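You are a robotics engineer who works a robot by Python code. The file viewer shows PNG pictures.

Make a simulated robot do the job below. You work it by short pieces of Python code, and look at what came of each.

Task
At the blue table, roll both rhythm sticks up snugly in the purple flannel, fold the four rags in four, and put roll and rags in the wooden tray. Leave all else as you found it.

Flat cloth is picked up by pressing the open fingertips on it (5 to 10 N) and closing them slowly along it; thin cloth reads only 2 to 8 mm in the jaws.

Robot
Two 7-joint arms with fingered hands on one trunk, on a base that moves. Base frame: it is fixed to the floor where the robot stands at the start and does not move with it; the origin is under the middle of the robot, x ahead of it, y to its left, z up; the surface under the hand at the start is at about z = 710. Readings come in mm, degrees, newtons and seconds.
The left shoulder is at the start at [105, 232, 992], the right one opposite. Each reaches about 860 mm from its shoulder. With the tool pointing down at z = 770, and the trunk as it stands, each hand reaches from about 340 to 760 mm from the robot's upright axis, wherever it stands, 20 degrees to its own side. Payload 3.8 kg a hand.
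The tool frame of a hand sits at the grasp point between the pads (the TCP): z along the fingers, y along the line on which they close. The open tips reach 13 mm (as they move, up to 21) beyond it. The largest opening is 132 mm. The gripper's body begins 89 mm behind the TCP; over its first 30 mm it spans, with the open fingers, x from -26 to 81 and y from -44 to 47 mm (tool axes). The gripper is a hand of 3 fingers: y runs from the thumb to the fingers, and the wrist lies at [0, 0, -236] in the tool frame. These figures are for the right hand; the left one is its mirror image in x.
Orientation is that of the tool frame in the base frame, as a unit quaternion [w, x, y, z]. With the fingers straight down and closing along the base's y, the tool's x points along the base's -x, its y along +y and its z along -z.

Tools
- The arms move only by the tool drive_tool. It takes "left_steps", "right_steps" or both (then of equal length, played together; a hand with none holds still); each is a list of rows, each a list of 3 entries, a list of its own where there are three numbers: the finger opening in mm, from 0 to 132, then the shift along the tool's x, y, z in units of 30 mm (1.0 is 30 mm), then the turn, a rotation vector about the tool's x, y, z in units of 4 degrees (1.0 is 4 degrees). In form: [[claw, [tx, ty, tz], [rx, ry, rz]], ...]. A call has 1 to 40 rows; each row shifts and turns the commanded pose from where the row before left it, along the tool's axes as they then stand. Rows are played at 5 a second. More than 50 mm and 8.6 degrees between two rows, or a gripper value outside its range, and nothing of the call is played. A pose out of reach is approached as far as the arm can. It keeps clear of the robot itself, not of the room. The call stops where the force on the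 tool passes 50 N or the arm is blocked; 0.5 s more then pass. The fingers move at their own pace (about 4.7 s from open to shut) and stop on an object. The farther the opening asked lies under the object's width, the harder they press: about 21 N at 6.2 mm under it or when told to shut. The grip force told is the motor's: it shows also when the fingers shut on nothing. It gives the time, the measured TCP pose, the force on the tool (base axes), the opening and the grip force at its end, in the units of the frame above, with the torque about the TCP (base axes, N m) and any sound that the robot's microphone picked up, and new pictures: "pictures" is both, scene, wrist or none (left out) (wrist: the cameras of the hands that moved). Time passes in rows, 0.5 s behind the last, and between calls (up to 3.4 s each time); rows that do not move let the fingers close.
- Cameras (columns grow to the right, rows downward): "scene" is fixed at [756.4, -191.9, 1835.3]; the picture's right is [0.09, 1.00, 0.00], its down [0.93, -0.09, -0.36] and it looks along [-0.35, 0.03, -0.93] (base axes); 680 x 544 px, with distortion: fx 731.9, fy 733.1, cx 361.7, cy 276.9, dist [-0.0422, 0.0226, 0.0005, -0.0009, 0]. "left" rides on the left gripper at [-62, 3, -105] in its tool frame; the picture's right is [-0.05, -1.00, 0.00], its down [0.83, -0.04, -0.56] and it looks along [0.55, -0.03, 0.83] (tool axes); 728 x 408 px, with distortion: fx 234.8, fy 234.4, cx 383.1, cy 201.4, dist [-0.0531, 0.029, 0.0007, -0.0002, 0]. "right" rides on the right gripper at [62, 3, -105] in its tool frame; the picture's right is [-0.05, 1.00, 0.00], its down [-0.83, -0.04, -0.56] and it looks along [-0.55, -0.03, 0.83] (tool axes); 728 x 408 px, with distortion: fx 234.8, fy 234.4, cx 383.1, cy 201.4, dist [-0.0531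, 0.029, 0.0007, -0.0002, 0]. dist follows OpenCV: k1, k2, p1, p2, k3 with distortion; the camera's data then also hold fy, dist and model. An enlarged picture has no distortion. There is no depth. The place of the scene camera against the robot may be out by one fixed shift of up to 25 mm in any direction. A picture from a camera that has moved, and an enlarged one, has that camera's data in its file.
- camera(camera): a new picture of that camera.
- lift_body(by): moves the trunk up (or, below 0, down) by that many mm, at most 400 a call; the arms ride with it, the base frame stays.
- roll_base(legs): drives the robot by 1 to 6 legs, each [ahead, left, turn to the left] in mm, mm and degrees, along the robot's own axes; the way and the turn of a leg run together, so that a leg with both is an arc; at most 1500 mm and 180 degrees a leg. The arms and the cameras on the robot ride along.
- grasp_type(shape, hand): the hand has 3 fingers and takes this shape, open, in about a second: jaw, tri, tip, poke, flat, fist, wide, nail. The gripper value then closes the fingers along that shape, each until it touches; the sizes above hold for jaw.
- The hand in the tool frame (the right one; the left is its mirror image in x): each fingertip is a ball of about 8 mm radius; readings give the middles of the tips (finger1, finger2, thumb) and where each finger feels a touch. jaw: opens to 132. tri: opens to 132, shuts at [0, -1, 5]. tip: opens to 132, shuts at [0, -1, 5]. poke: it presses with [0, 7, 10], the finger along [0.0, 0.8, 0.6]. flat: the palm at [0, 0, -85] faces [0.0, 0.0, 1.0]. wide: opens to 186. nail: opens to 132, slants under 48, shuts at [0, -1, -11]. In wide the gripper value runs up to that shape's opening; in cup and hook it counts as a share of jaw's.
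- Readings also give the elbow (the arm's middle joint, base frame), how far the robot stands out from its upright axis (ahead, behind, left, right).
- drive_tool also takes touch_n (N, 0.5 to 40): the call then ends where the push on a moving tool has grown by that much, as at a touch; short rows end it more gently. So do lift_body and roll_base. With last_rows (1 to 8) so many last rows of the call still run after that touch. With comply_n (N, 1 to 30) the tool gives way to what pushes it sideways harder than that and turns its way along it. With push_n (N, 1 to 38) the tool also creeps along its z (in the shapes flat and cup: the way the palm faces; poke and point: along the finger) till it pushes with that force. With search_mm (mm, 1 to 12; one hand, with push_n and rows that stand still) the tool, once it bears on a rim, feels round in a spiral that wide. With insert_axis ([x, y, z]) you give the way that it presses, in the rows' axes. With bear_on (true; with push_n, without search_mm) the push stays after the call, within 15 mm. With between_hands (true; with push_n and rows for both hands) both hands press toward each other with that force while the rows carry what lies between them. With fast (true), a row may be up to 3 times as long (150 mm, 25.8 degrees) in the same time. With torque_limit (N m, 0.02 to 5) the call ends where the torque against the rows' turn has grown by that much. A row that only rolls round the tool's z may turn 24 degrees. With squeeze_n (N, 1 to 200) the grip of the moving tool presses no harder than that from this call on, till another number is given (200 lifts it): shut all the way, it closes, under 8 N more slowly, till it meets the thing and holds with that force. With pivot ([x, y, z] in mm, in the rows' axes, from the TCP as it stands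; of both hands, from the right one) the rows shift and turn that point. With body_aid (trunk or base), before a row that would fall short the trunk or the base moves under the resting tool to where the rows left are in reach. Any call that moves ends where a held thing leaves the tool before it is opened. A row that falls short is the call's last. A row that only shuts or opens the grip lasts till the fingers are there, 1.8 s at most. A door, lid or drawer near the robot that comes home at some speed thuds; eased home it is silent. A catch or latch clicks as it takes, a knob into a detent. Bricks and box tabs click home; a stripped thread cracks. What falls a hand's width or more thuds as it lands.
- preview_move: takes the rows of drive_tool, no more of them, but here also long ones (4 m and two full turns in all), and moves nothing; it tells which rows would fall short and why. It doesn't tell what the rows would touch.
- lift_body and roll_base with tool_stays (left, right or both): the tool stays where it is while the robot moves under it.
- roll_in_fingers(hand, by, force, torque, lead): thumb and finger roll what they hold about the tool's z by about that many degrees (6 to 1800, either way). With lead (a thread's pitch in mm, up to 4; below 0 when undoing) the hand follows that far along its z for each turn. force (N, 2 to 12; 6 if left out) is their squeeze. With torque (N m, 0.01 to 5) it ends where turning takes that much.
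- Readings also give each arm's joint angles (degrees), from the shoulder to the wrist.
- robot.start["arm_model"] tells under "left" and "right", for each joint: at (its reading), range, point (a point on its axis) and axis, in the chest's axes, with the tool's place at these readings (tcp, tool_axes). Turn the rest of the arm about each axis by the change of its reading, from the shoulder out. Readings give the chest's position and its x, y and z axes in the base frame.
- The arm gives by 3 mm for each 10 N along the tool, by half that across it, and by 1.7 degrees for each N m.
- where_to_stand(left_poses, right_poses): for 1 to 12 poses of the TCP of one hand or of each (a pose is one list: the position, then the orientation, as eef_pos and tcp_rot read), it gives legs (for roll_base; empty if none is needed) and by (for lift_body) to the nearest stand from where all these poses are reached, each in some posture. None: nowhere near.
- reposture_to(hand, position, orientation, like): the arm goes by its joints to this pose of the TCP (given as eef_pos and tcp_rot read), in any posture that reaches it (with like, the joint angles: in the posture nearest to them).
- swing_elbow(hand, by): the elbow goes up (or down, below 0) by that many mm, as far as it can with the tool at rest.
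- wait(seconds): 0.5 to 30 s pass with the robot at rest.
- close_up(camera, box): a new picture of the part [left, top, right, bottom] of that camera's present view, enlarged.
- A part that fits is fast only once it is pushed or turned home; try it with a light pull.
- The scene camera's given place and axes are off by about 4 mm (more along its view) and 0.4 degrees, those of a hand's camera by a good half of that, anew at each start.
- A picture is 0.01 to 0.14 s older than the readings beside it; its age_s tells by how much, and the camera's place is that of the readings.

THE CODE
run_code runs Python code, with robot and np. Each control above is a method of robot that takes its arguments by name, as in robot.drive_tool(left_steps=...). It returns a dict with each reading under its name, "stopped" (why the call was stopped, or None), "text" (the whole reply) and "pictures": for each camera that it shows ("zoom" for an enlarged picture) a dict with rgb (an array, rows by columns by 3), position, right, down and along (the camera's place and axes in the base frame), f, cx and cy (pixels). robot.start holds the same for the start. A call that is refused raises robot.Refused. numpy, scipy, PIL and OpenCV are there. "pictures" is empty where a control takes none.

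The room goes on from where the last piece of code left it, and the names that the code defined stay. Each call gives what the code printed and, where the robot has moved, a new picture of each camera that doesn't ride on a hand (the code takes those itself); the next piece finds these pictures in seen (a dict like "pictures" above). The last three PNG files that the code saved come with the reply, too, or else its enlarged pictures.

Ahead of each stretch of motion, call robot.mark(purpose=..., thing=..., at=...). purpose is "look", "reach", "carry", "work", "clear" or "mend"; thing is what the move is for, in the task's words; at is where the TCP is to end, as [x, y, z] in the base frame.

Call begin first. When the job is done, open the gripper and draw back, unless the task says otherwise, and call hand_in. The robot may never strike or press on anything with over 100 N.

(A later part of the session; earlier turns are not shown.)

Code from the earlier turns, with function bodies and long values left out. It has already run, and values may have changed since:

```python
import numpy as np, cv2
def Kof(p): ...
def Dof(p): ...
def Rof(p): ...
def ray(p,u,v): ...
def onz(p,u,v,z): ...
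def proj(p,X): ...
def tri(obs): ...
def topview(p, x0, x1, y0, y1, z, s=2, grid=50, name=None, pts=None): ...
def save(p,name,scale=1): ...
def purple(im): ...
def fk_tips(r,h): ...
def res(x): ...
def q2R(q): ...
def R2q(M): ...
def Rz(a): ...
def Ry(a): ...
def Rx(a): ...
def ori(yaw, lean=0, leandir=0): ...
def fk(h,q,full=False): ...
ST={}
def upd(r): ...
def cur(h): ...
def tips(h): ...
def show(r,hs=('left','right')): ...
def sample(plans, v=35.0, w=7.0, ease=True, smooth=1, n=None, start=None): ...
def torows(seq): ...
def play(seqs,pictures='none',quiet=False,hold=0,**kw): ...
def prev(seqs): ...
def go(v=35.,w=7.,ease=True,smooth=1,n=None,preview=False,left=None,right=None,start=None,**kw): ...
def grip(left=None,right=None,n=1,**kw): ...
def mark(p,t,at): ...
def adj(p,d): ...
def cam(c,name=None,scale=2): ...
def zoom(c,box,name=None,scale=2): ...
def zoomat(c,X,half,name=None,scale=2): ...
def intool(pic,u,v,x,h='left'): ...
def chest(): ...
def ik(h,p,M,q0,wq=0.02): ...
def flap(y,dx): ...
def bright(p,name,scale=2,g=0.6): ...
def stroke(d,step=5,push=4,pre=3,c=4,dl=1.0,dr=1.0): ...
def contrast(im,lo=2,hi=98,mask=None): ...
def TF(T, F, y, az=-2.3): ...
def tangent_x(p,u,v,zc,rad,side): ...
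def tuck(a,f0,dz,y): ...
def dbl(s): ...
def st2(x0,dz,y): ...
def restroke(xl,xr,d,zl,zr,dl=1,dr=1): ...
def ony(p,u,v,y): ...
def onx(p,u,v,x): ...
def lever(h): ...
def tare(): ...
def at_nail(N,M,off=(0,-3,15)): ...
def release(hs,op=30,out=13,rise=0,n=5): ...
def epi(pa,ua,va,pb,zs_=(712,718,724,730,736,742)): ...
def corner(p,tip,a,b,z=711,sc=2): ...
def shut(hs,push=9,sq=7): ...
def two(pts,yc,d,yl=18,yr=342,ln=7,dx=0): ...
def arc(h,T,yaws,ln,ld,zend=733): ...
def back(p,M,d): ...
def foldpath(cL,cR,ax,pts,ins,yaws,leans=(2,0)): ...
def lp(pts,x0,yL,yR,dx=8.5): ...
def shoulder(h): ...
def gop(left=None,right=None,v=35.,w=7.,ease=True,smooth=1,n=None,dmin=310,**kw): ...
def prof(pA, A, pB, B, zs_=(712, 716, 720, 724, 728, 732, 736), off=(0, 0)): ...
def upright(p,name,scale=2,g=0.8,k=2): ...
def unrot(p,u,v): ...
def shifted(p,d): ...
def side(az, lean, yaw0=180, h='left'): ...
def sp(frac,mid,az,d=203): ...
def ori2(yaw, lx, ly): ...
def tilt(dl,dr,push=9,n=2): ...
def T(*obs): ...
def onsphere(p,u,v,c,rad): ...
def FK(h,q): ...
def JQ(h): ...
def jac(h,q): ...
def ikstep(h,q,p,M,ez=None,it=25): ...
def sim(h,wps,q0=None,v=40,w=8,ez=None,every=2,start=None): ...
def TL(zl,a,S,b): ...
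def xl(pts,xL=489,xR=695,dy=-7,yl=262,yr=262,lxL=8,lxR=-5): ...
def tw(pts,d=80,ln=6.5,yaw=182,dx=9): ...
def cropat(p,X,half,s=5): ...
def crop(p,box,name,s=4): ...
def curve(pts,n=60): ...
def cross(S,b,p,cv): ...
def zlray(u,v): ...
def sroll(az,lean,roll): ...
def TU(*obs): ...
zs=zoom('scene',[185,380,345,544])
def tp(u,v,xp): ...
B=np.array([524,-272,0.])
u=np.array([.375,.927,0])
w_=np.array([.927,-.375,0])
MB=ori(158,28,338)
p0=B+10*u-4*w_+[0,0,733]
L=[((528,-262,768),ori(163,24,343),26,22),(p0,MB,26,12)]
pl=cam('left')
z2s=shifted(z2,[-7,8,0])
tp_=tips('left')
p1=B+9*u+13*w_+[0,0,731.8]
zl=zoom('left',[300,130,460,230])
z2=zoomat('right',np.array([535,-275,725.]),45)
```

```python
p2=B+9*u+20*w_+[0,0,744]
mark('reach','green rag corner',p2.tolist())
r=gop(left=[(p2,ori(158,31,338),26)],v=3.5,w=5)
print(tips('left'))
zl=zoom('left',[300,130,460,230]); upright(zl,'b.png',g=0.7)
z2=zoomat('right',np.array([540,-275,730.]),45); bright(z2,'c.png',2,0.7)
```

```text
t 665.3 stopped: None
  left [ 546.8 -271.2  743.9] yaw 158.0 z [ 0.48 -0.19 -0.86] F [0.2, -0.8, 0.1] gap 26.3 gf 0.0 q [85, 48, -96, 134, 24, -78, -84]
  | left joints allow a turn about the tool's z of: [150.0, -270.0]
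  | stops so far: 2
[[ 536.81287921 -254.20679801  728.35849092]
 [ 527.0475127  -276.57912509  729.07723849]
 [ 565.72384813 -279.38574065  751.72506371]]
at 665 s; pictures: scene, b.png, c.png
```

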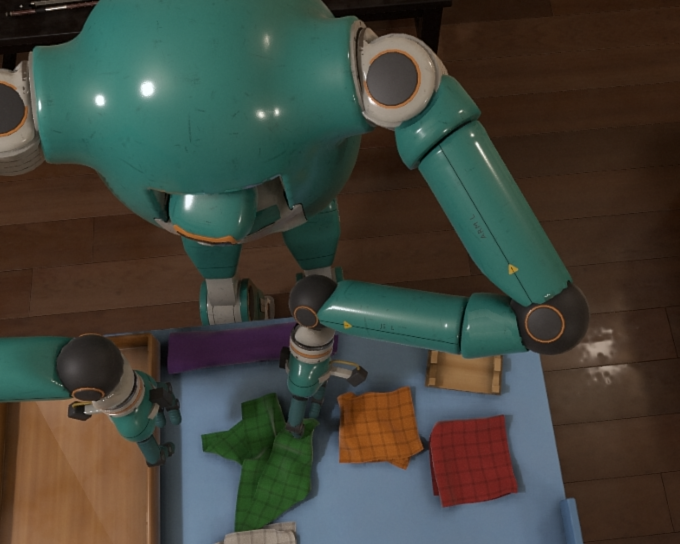

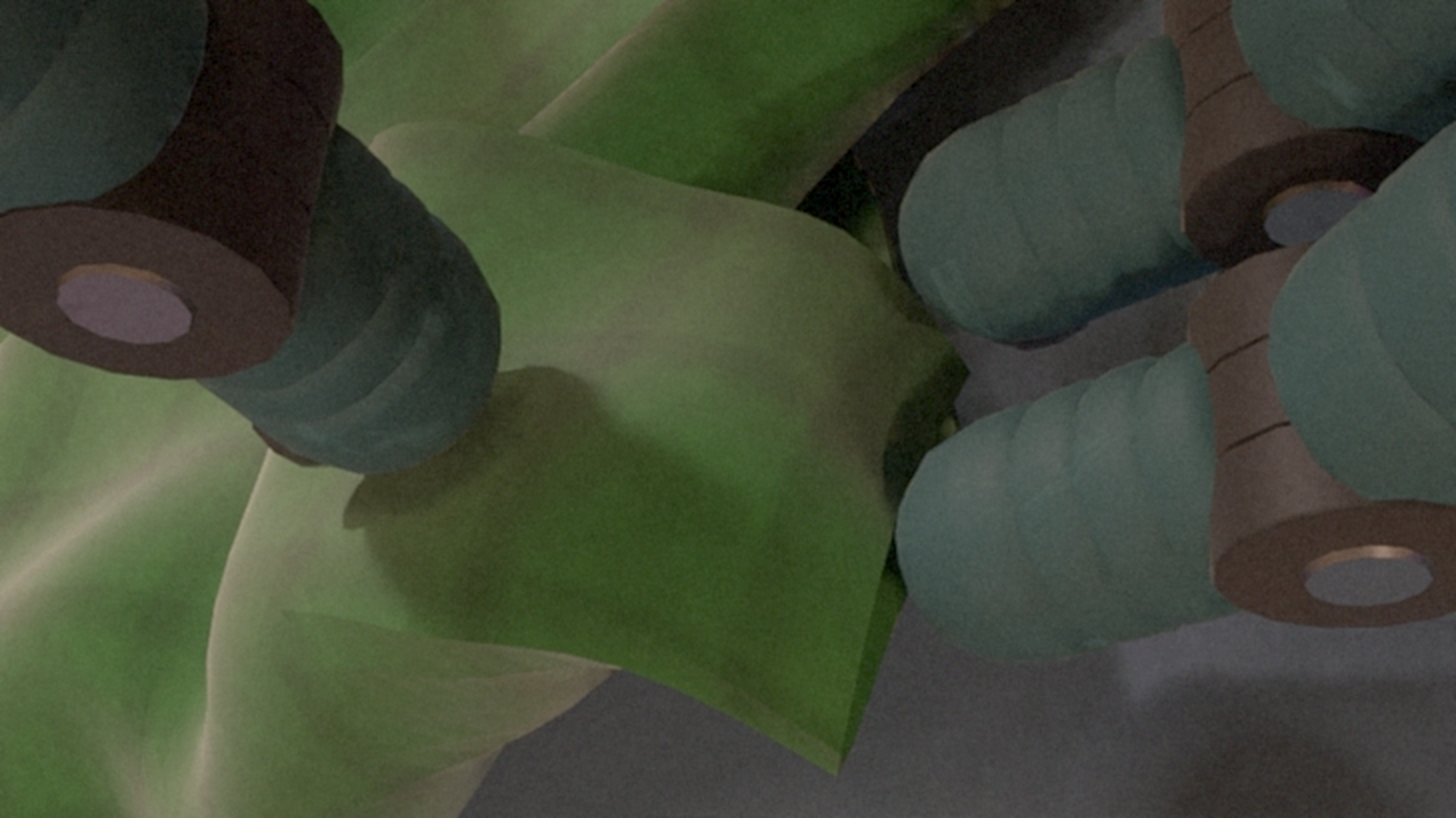

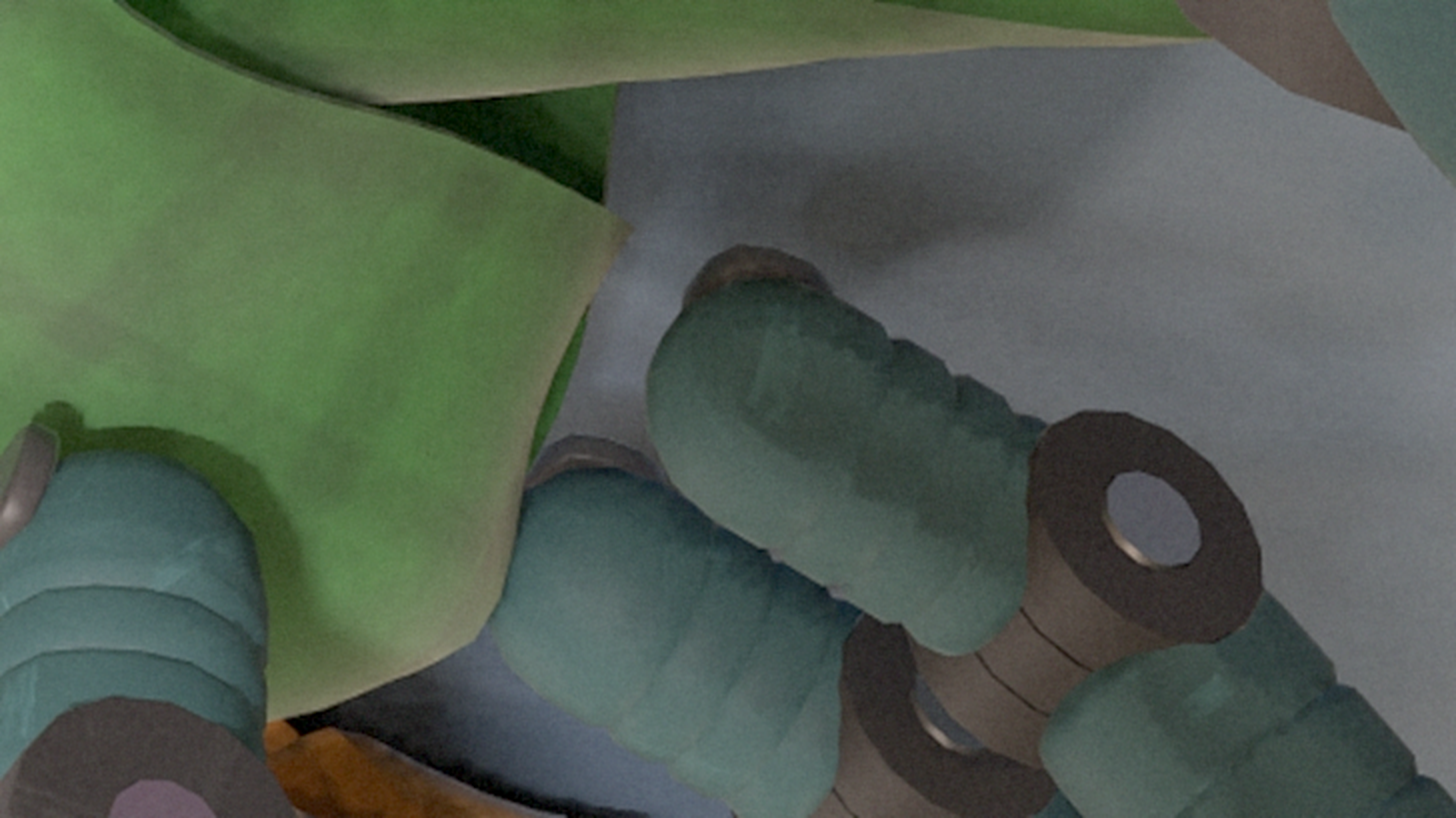

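```python
M3=ori(158,19,338); tm=np.array([532.5,-265.6,722.5]); p3=tm-M3@np.array([0,21,5.])
mark('reach','green rag corner',p3.tolist())
r=gop(left=[(p3,M3,26)],v=4,w=3.5,touch_n=6)
print(tips('left'))
zl=zoom('left',[300,130,460,230]); upright(zl,'b.png',g=0.7)
z2=zoomat('right',np.array([545,-275,730.]),45); bright(z2,'c.png',2,0.7)
```

```text
t 666.8 stopped: None
  left [ 548.8 -272.6  734.4] yaw 157.9 z [ 0.3  -0.12 -0.95] F [0.3, -0.8, 0.2] gap 26.3 gf 0.1 q [90, 47, -94, 127, 43, -72, -92]
  | left joints allow a turn about the tool's z of: [140.0, -320.0]
  | stops so far: 2
[[ 536.13949034 -254.51116822  722.4603325 ]
 [ 526.49724463 -276.93164447  723.32597818]
 [ 568.80816307 -281.25244702  737.74044474]]
at 667 s; pictures: scene, b.png, c.png
```

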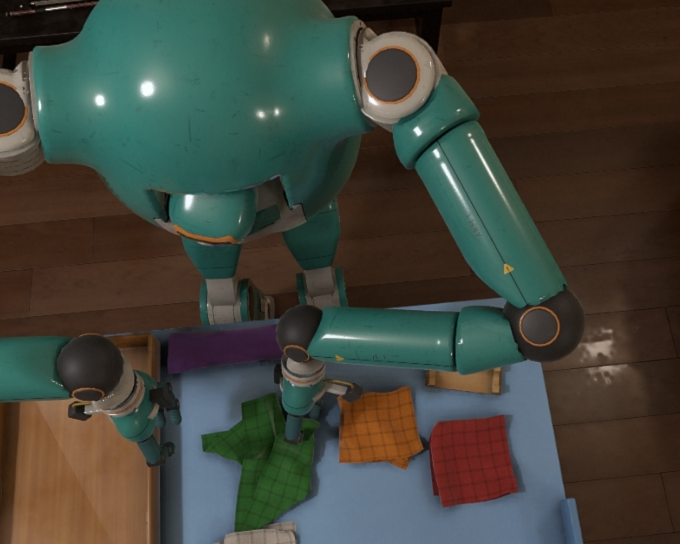

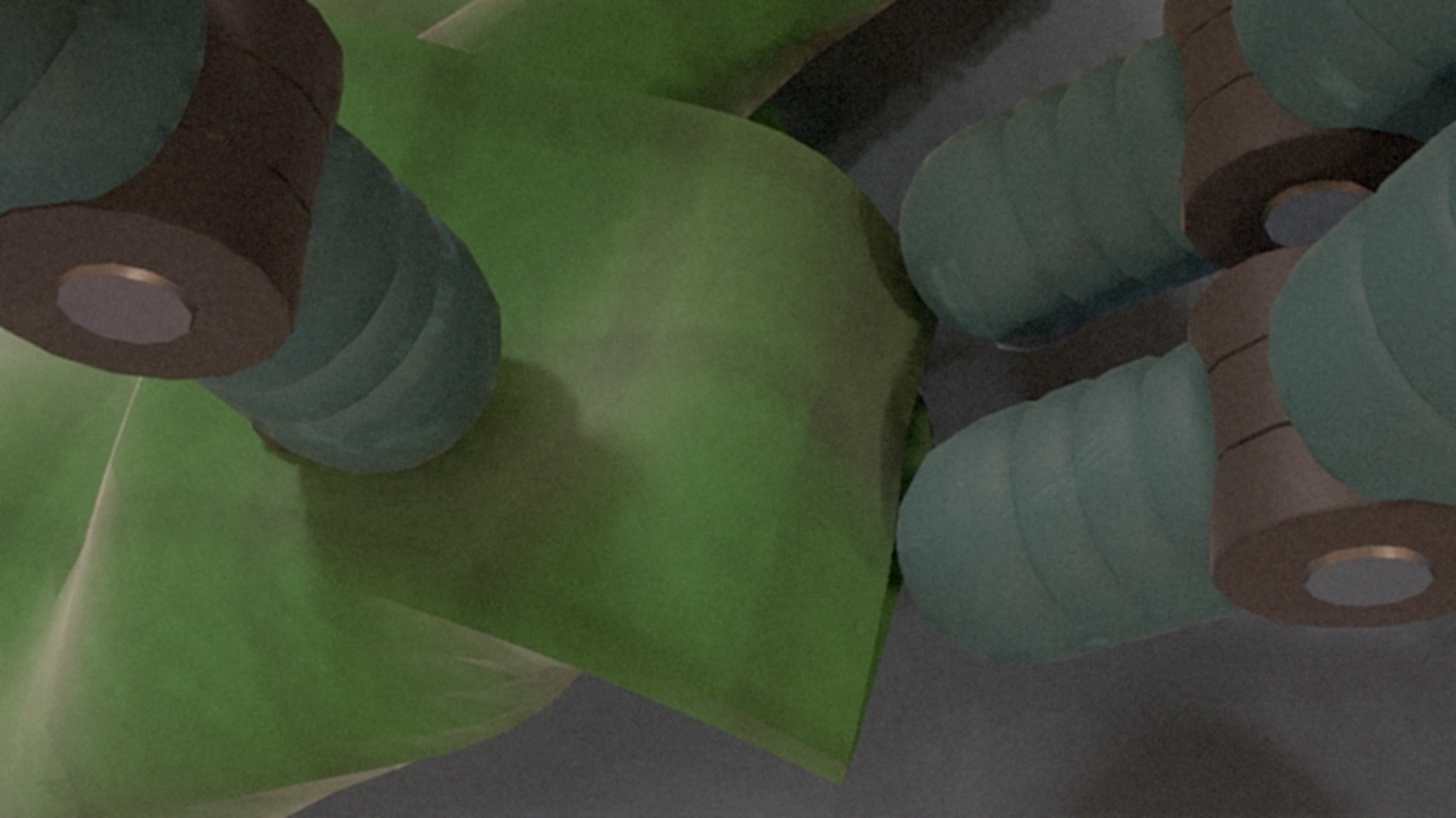

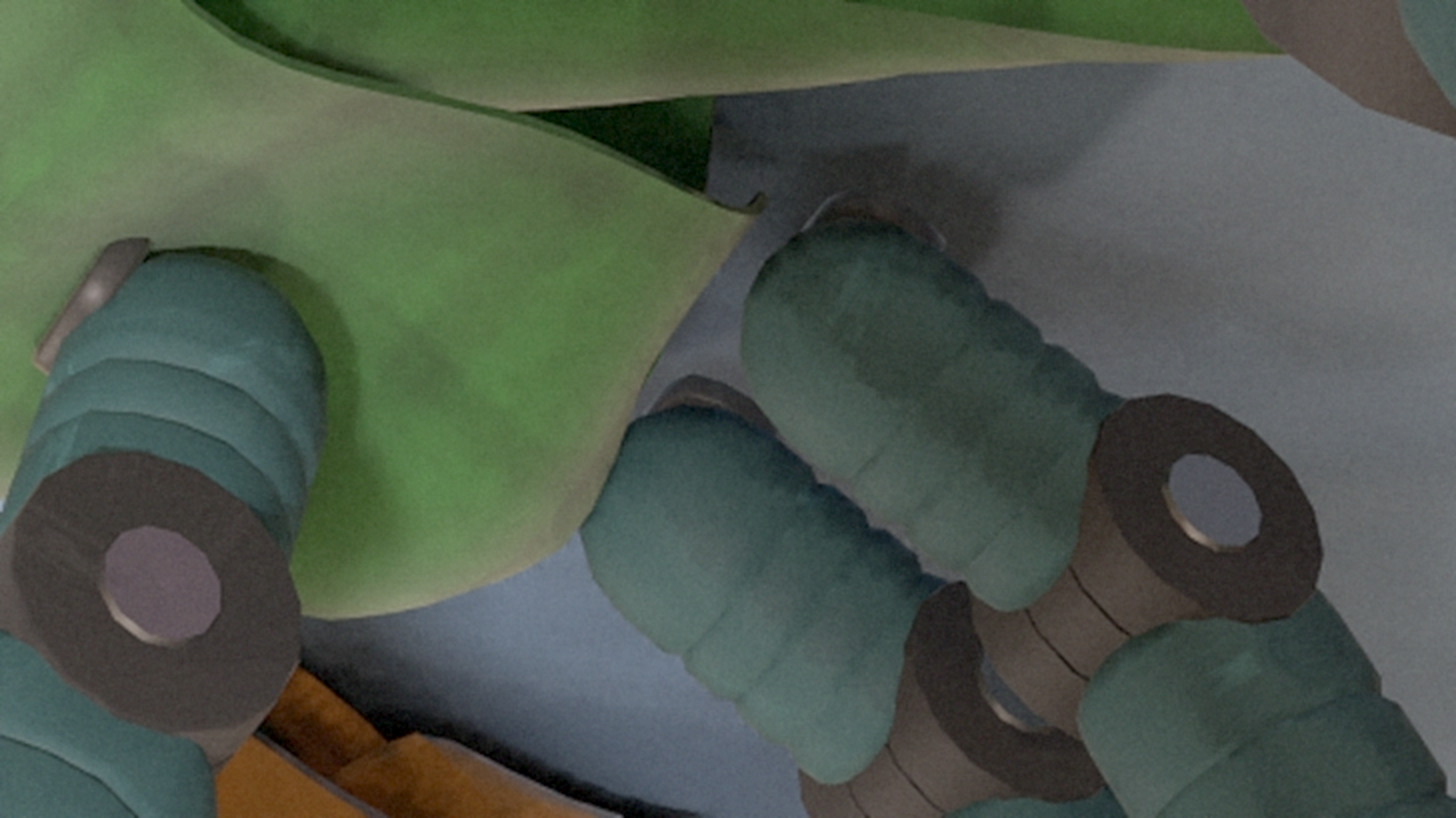

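```python
M3=ori(158,7,338); tm=np.array([532.5,-265.6,722.0]); p3=tm-M3@np.array([0,21,5.])
mark('reach','green rag corner',p3.tolist())
r=gop(left=[(p3,M3,26)],v=4,w=4,touch_n=5)
print(tips('left'))
zl=zoom('left',[300,130,460,230]); upright(zl,'a.png',g=0.7)
r=grip(left=0,n=1,squeeze_n=9)
zl=zoom('left',[300,130,460,230]); upright(zl,'b.png',g=0.7)
z2=zoomat('right',np.array([550,-275,730.]),45); bright(z2,'c.png',2,0.7)
```

```text
t 668.6 stopped: None
  left [ 550.8 -272.3  728.8] yaw 158.0 z [ 0.11 -0.05 -0.99] F [0.2, -0.7, 0.2] gap 26.3 gf 0.1 q [93, 45, -93, 118, 62, -70, -102]
  | left joints allow a turn about the tool's z of: [110.0, -310.0]
  | stops so far: 2
[[ 536.21684772 -253.47165001  720.87063016]
 [ 526.7566805  -275.96169189  721.92098845]
 [ 571.01392318 -281.03500346  727.59707687]]
t 670.6 stopped: None
  left [ 550.9 -272.3  728.8] yaw 157.9 z [ 0.12 -0.05 -0.99] F [0.3, -0.7, 0.2] gap 0.0 gf 9.5 q [93, 45, -93, 118, 62, -70, -102]
  | left_mean force: [0.22, -0.68, 0.28]
  | right_mean force: [0.01, -0.62, 0.27]
  | left joints allow a turn about the tool's z of: [110.0, -310.0]
  | stops so far: 2
at 671 s; pictures: scene, a.png, b.png, c.png
```

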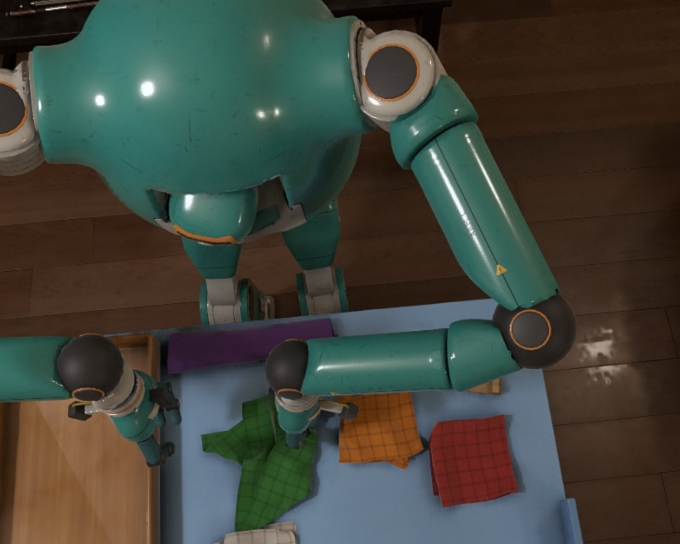

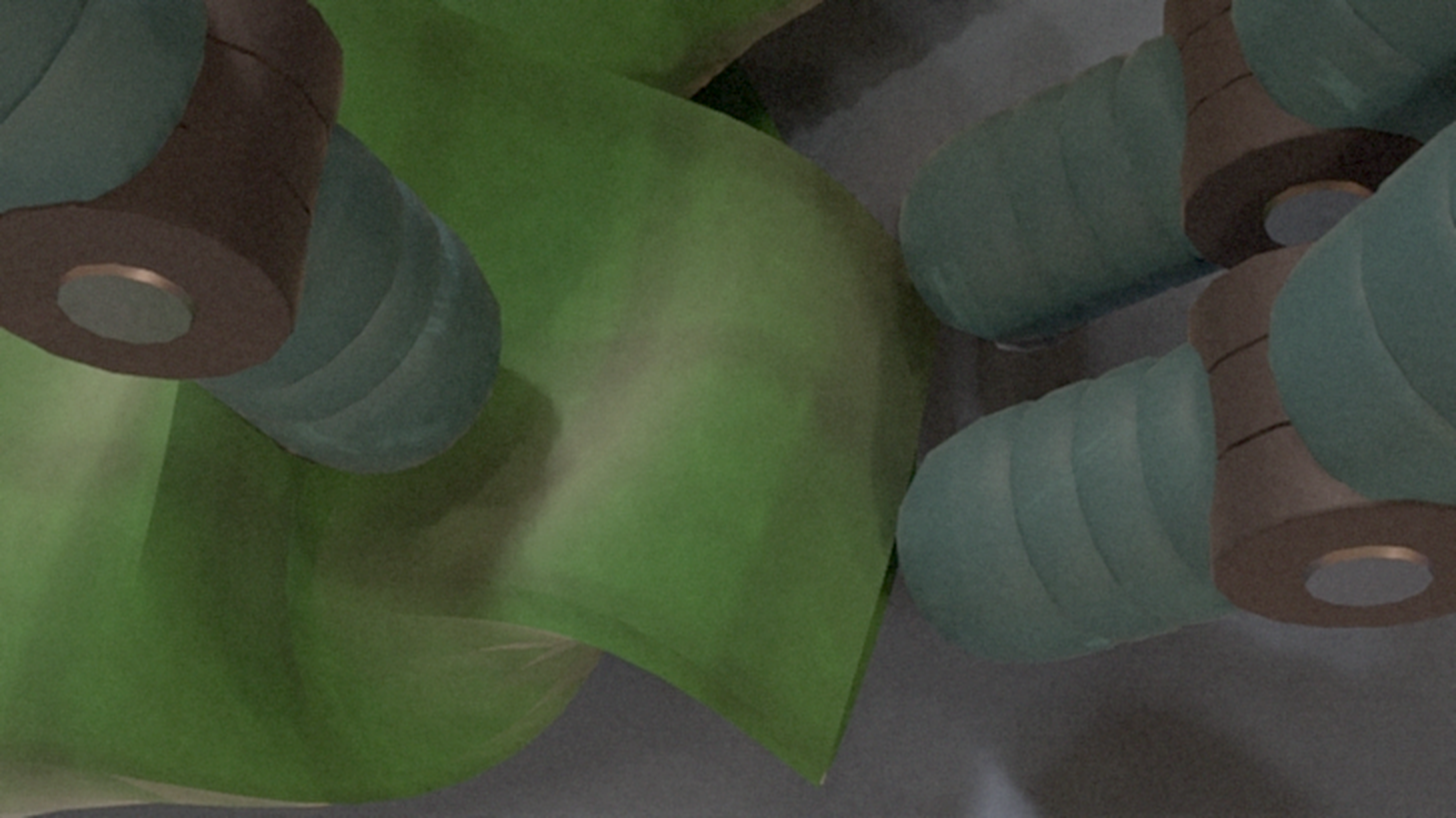

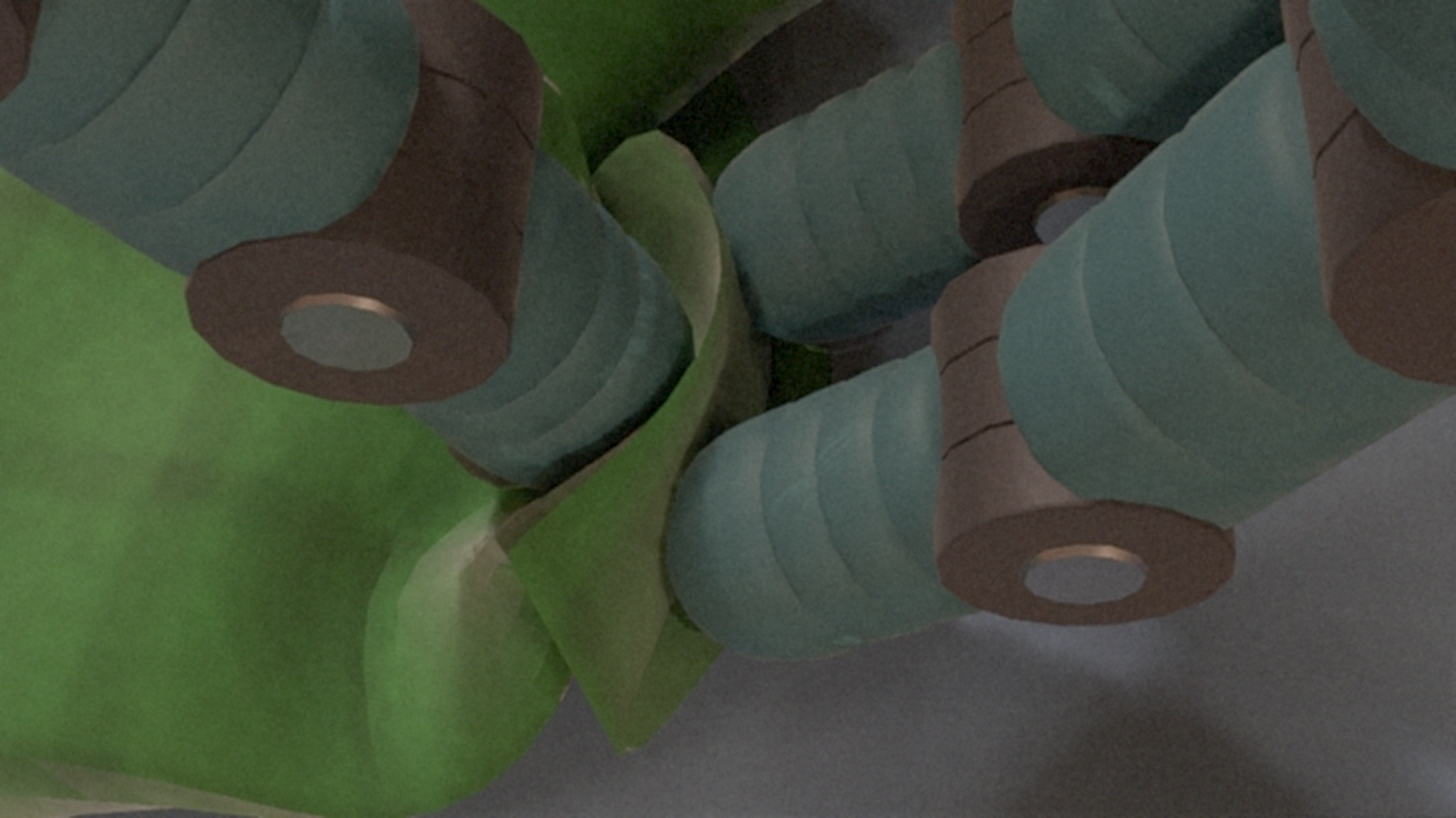

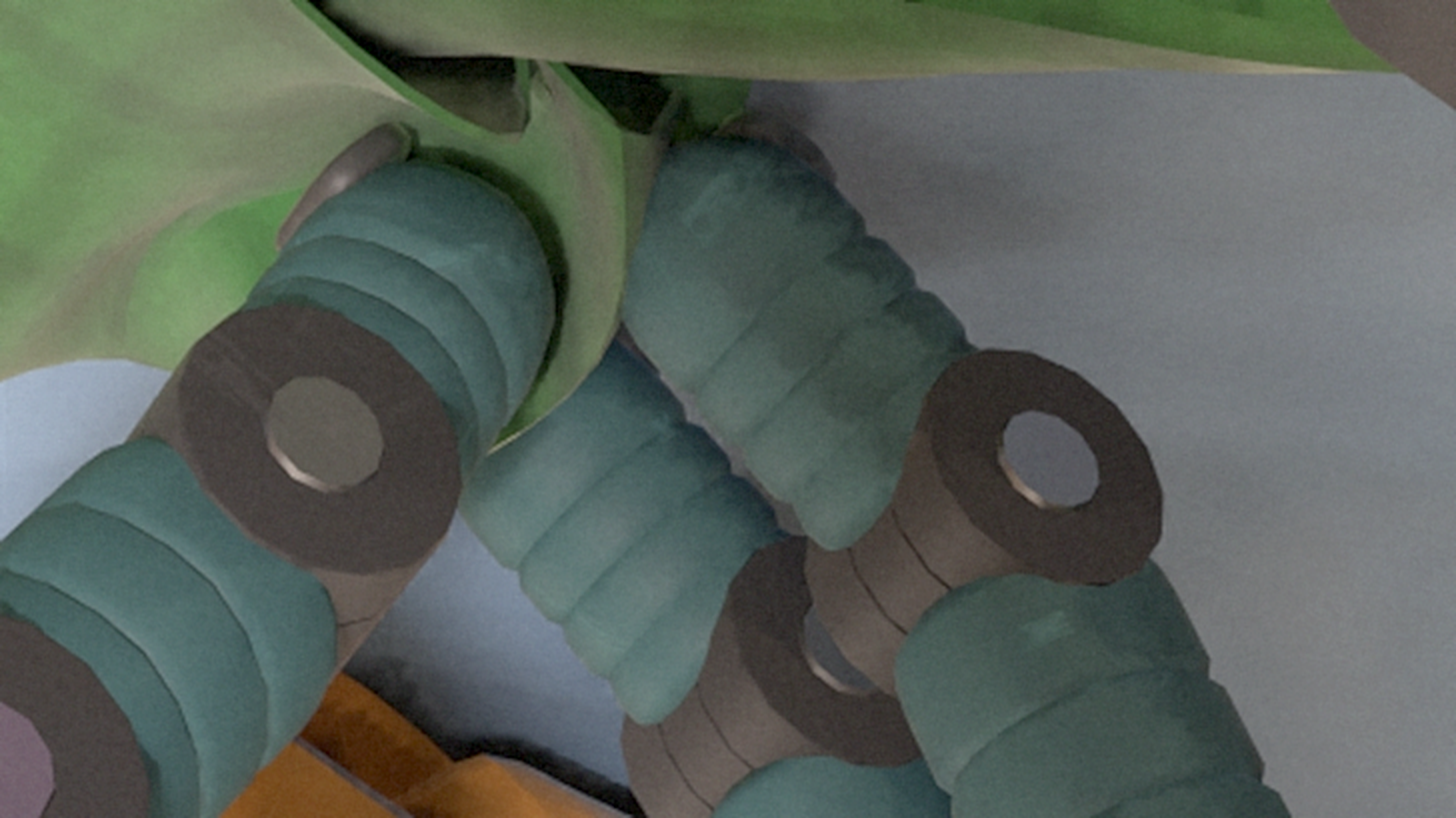

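```python
LK=np.array([715,-378,728.])
L=[((556,-275,765),ori(163,8,340),0,14),((580,-288,822),ori(185,10,345),0,20),((625,-315,878),ori(220,14,350),0,20)]
print([round(np.linalg.norm(np.array(l[0])-LK)) for l in L])
sim('left',L,every=3)
mark('work','green rag',[625,-315,878])
r=gop(left=L,v=20,w=7)
pl=cam('left'); upright(pl,'a.png')
pr=cam('right'); bright(pr,'b.png',2,0.8)
ps=cam('scene'); bright(ps,'c.png',2)
```

```text
[193, 188, 186]
0 [  93   45  -93  118   62  -70 -102] elbow [ 533.   20. 1065.] margin 25 j 4
3 [ 96  46 -90 121  65 -73 -98] elbow [ 536.   22. 1083.] margin 23 j 4
6 [ 99  47 -84 121  70 -78 -82] elbow [ 539.   19. 1102.] margin 23 j 4
9 [101  46 -79 117  73 -82 -63] elbow [ 544.    8. 1115.] margin 26 j 4
12 [103  43 -76 113  74 -85 -47] elbow [ 549.   -7. 1125.] margin 30 j 6
t 673.5 stopped: None
  left [ 625.1 -315.8  877.9] yaw -139.2 z [ 0.24 -0.04 -0.97] F [0.4, -1.0, -0.1] gap 0.0 gf 9.2 q [103, 43, -76, 113, 74, -85, -47]
  | left joints allow a turn about the tool's z of: [120.0, -230.0]
  | stops so far: 2
at 674 s; pictures: scene, a.png, b.png, c.png
```

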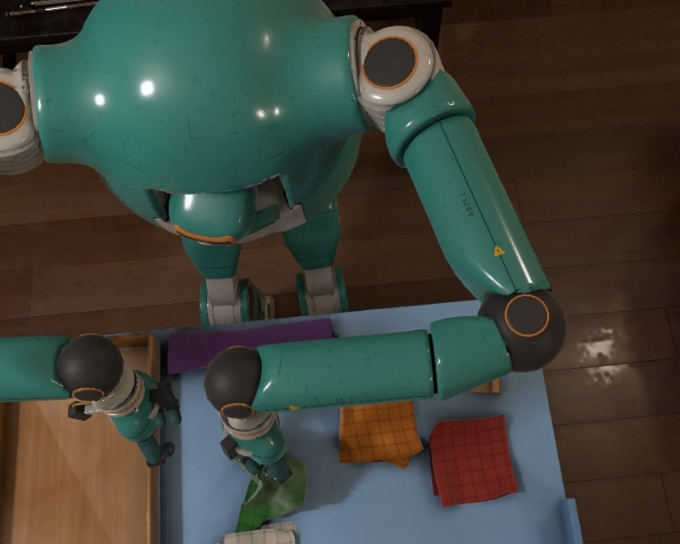

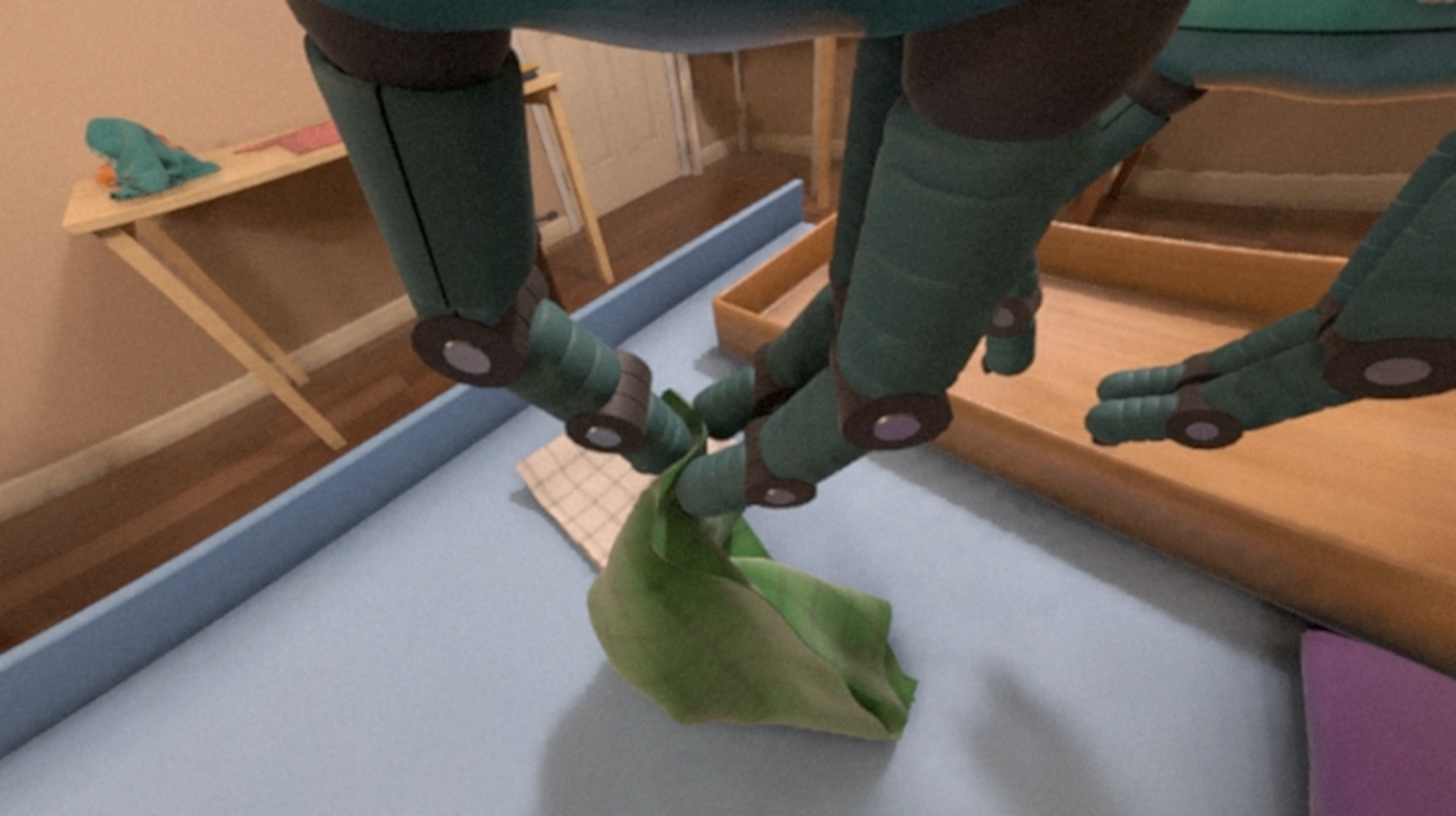

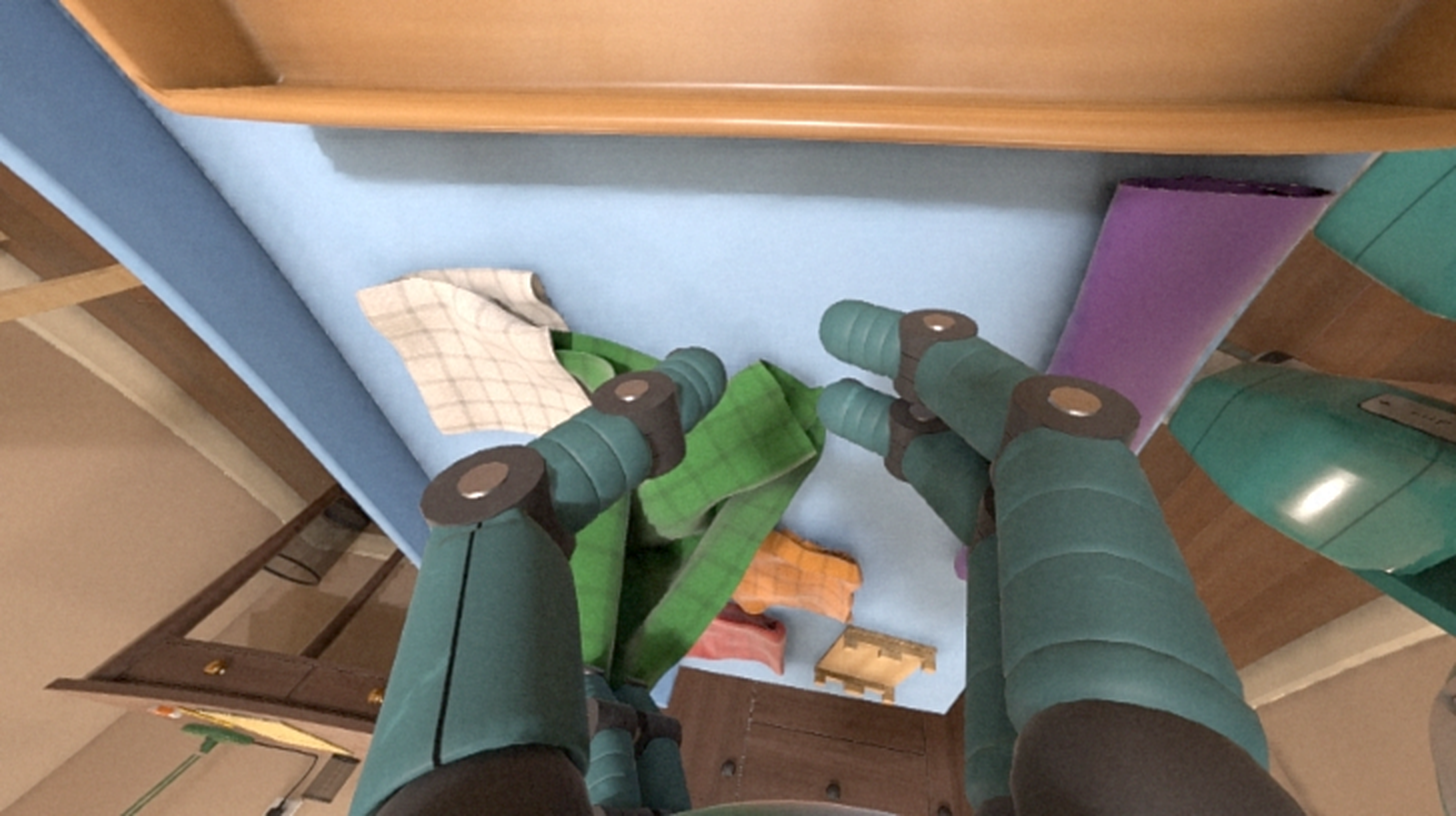

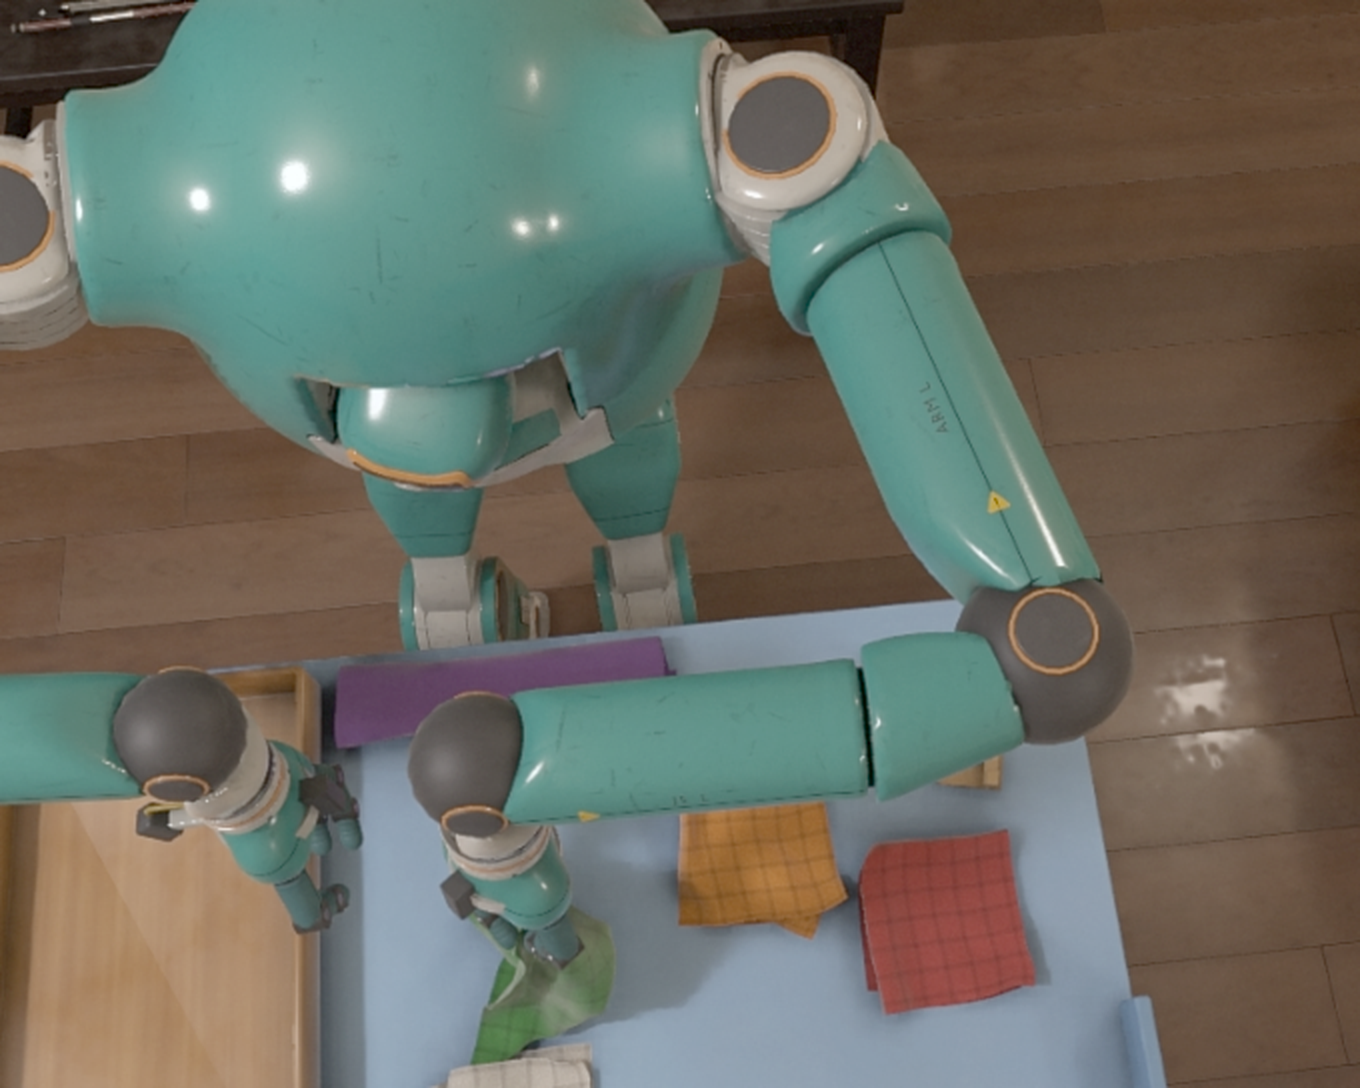

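```python
zl=zoom('left',[250,20,450,160]); upright(zl,'a.png',g=0.7)
zr=zoom('right',[290,160,470,290]); bright(zr,'b.png',2,0.7)
zs=zoom('scene',[215,430,335,544]); bright(zs,'c.png',2,0.6)
```

```text
at 674 s; pictures: a.png, b.png, c.png
```

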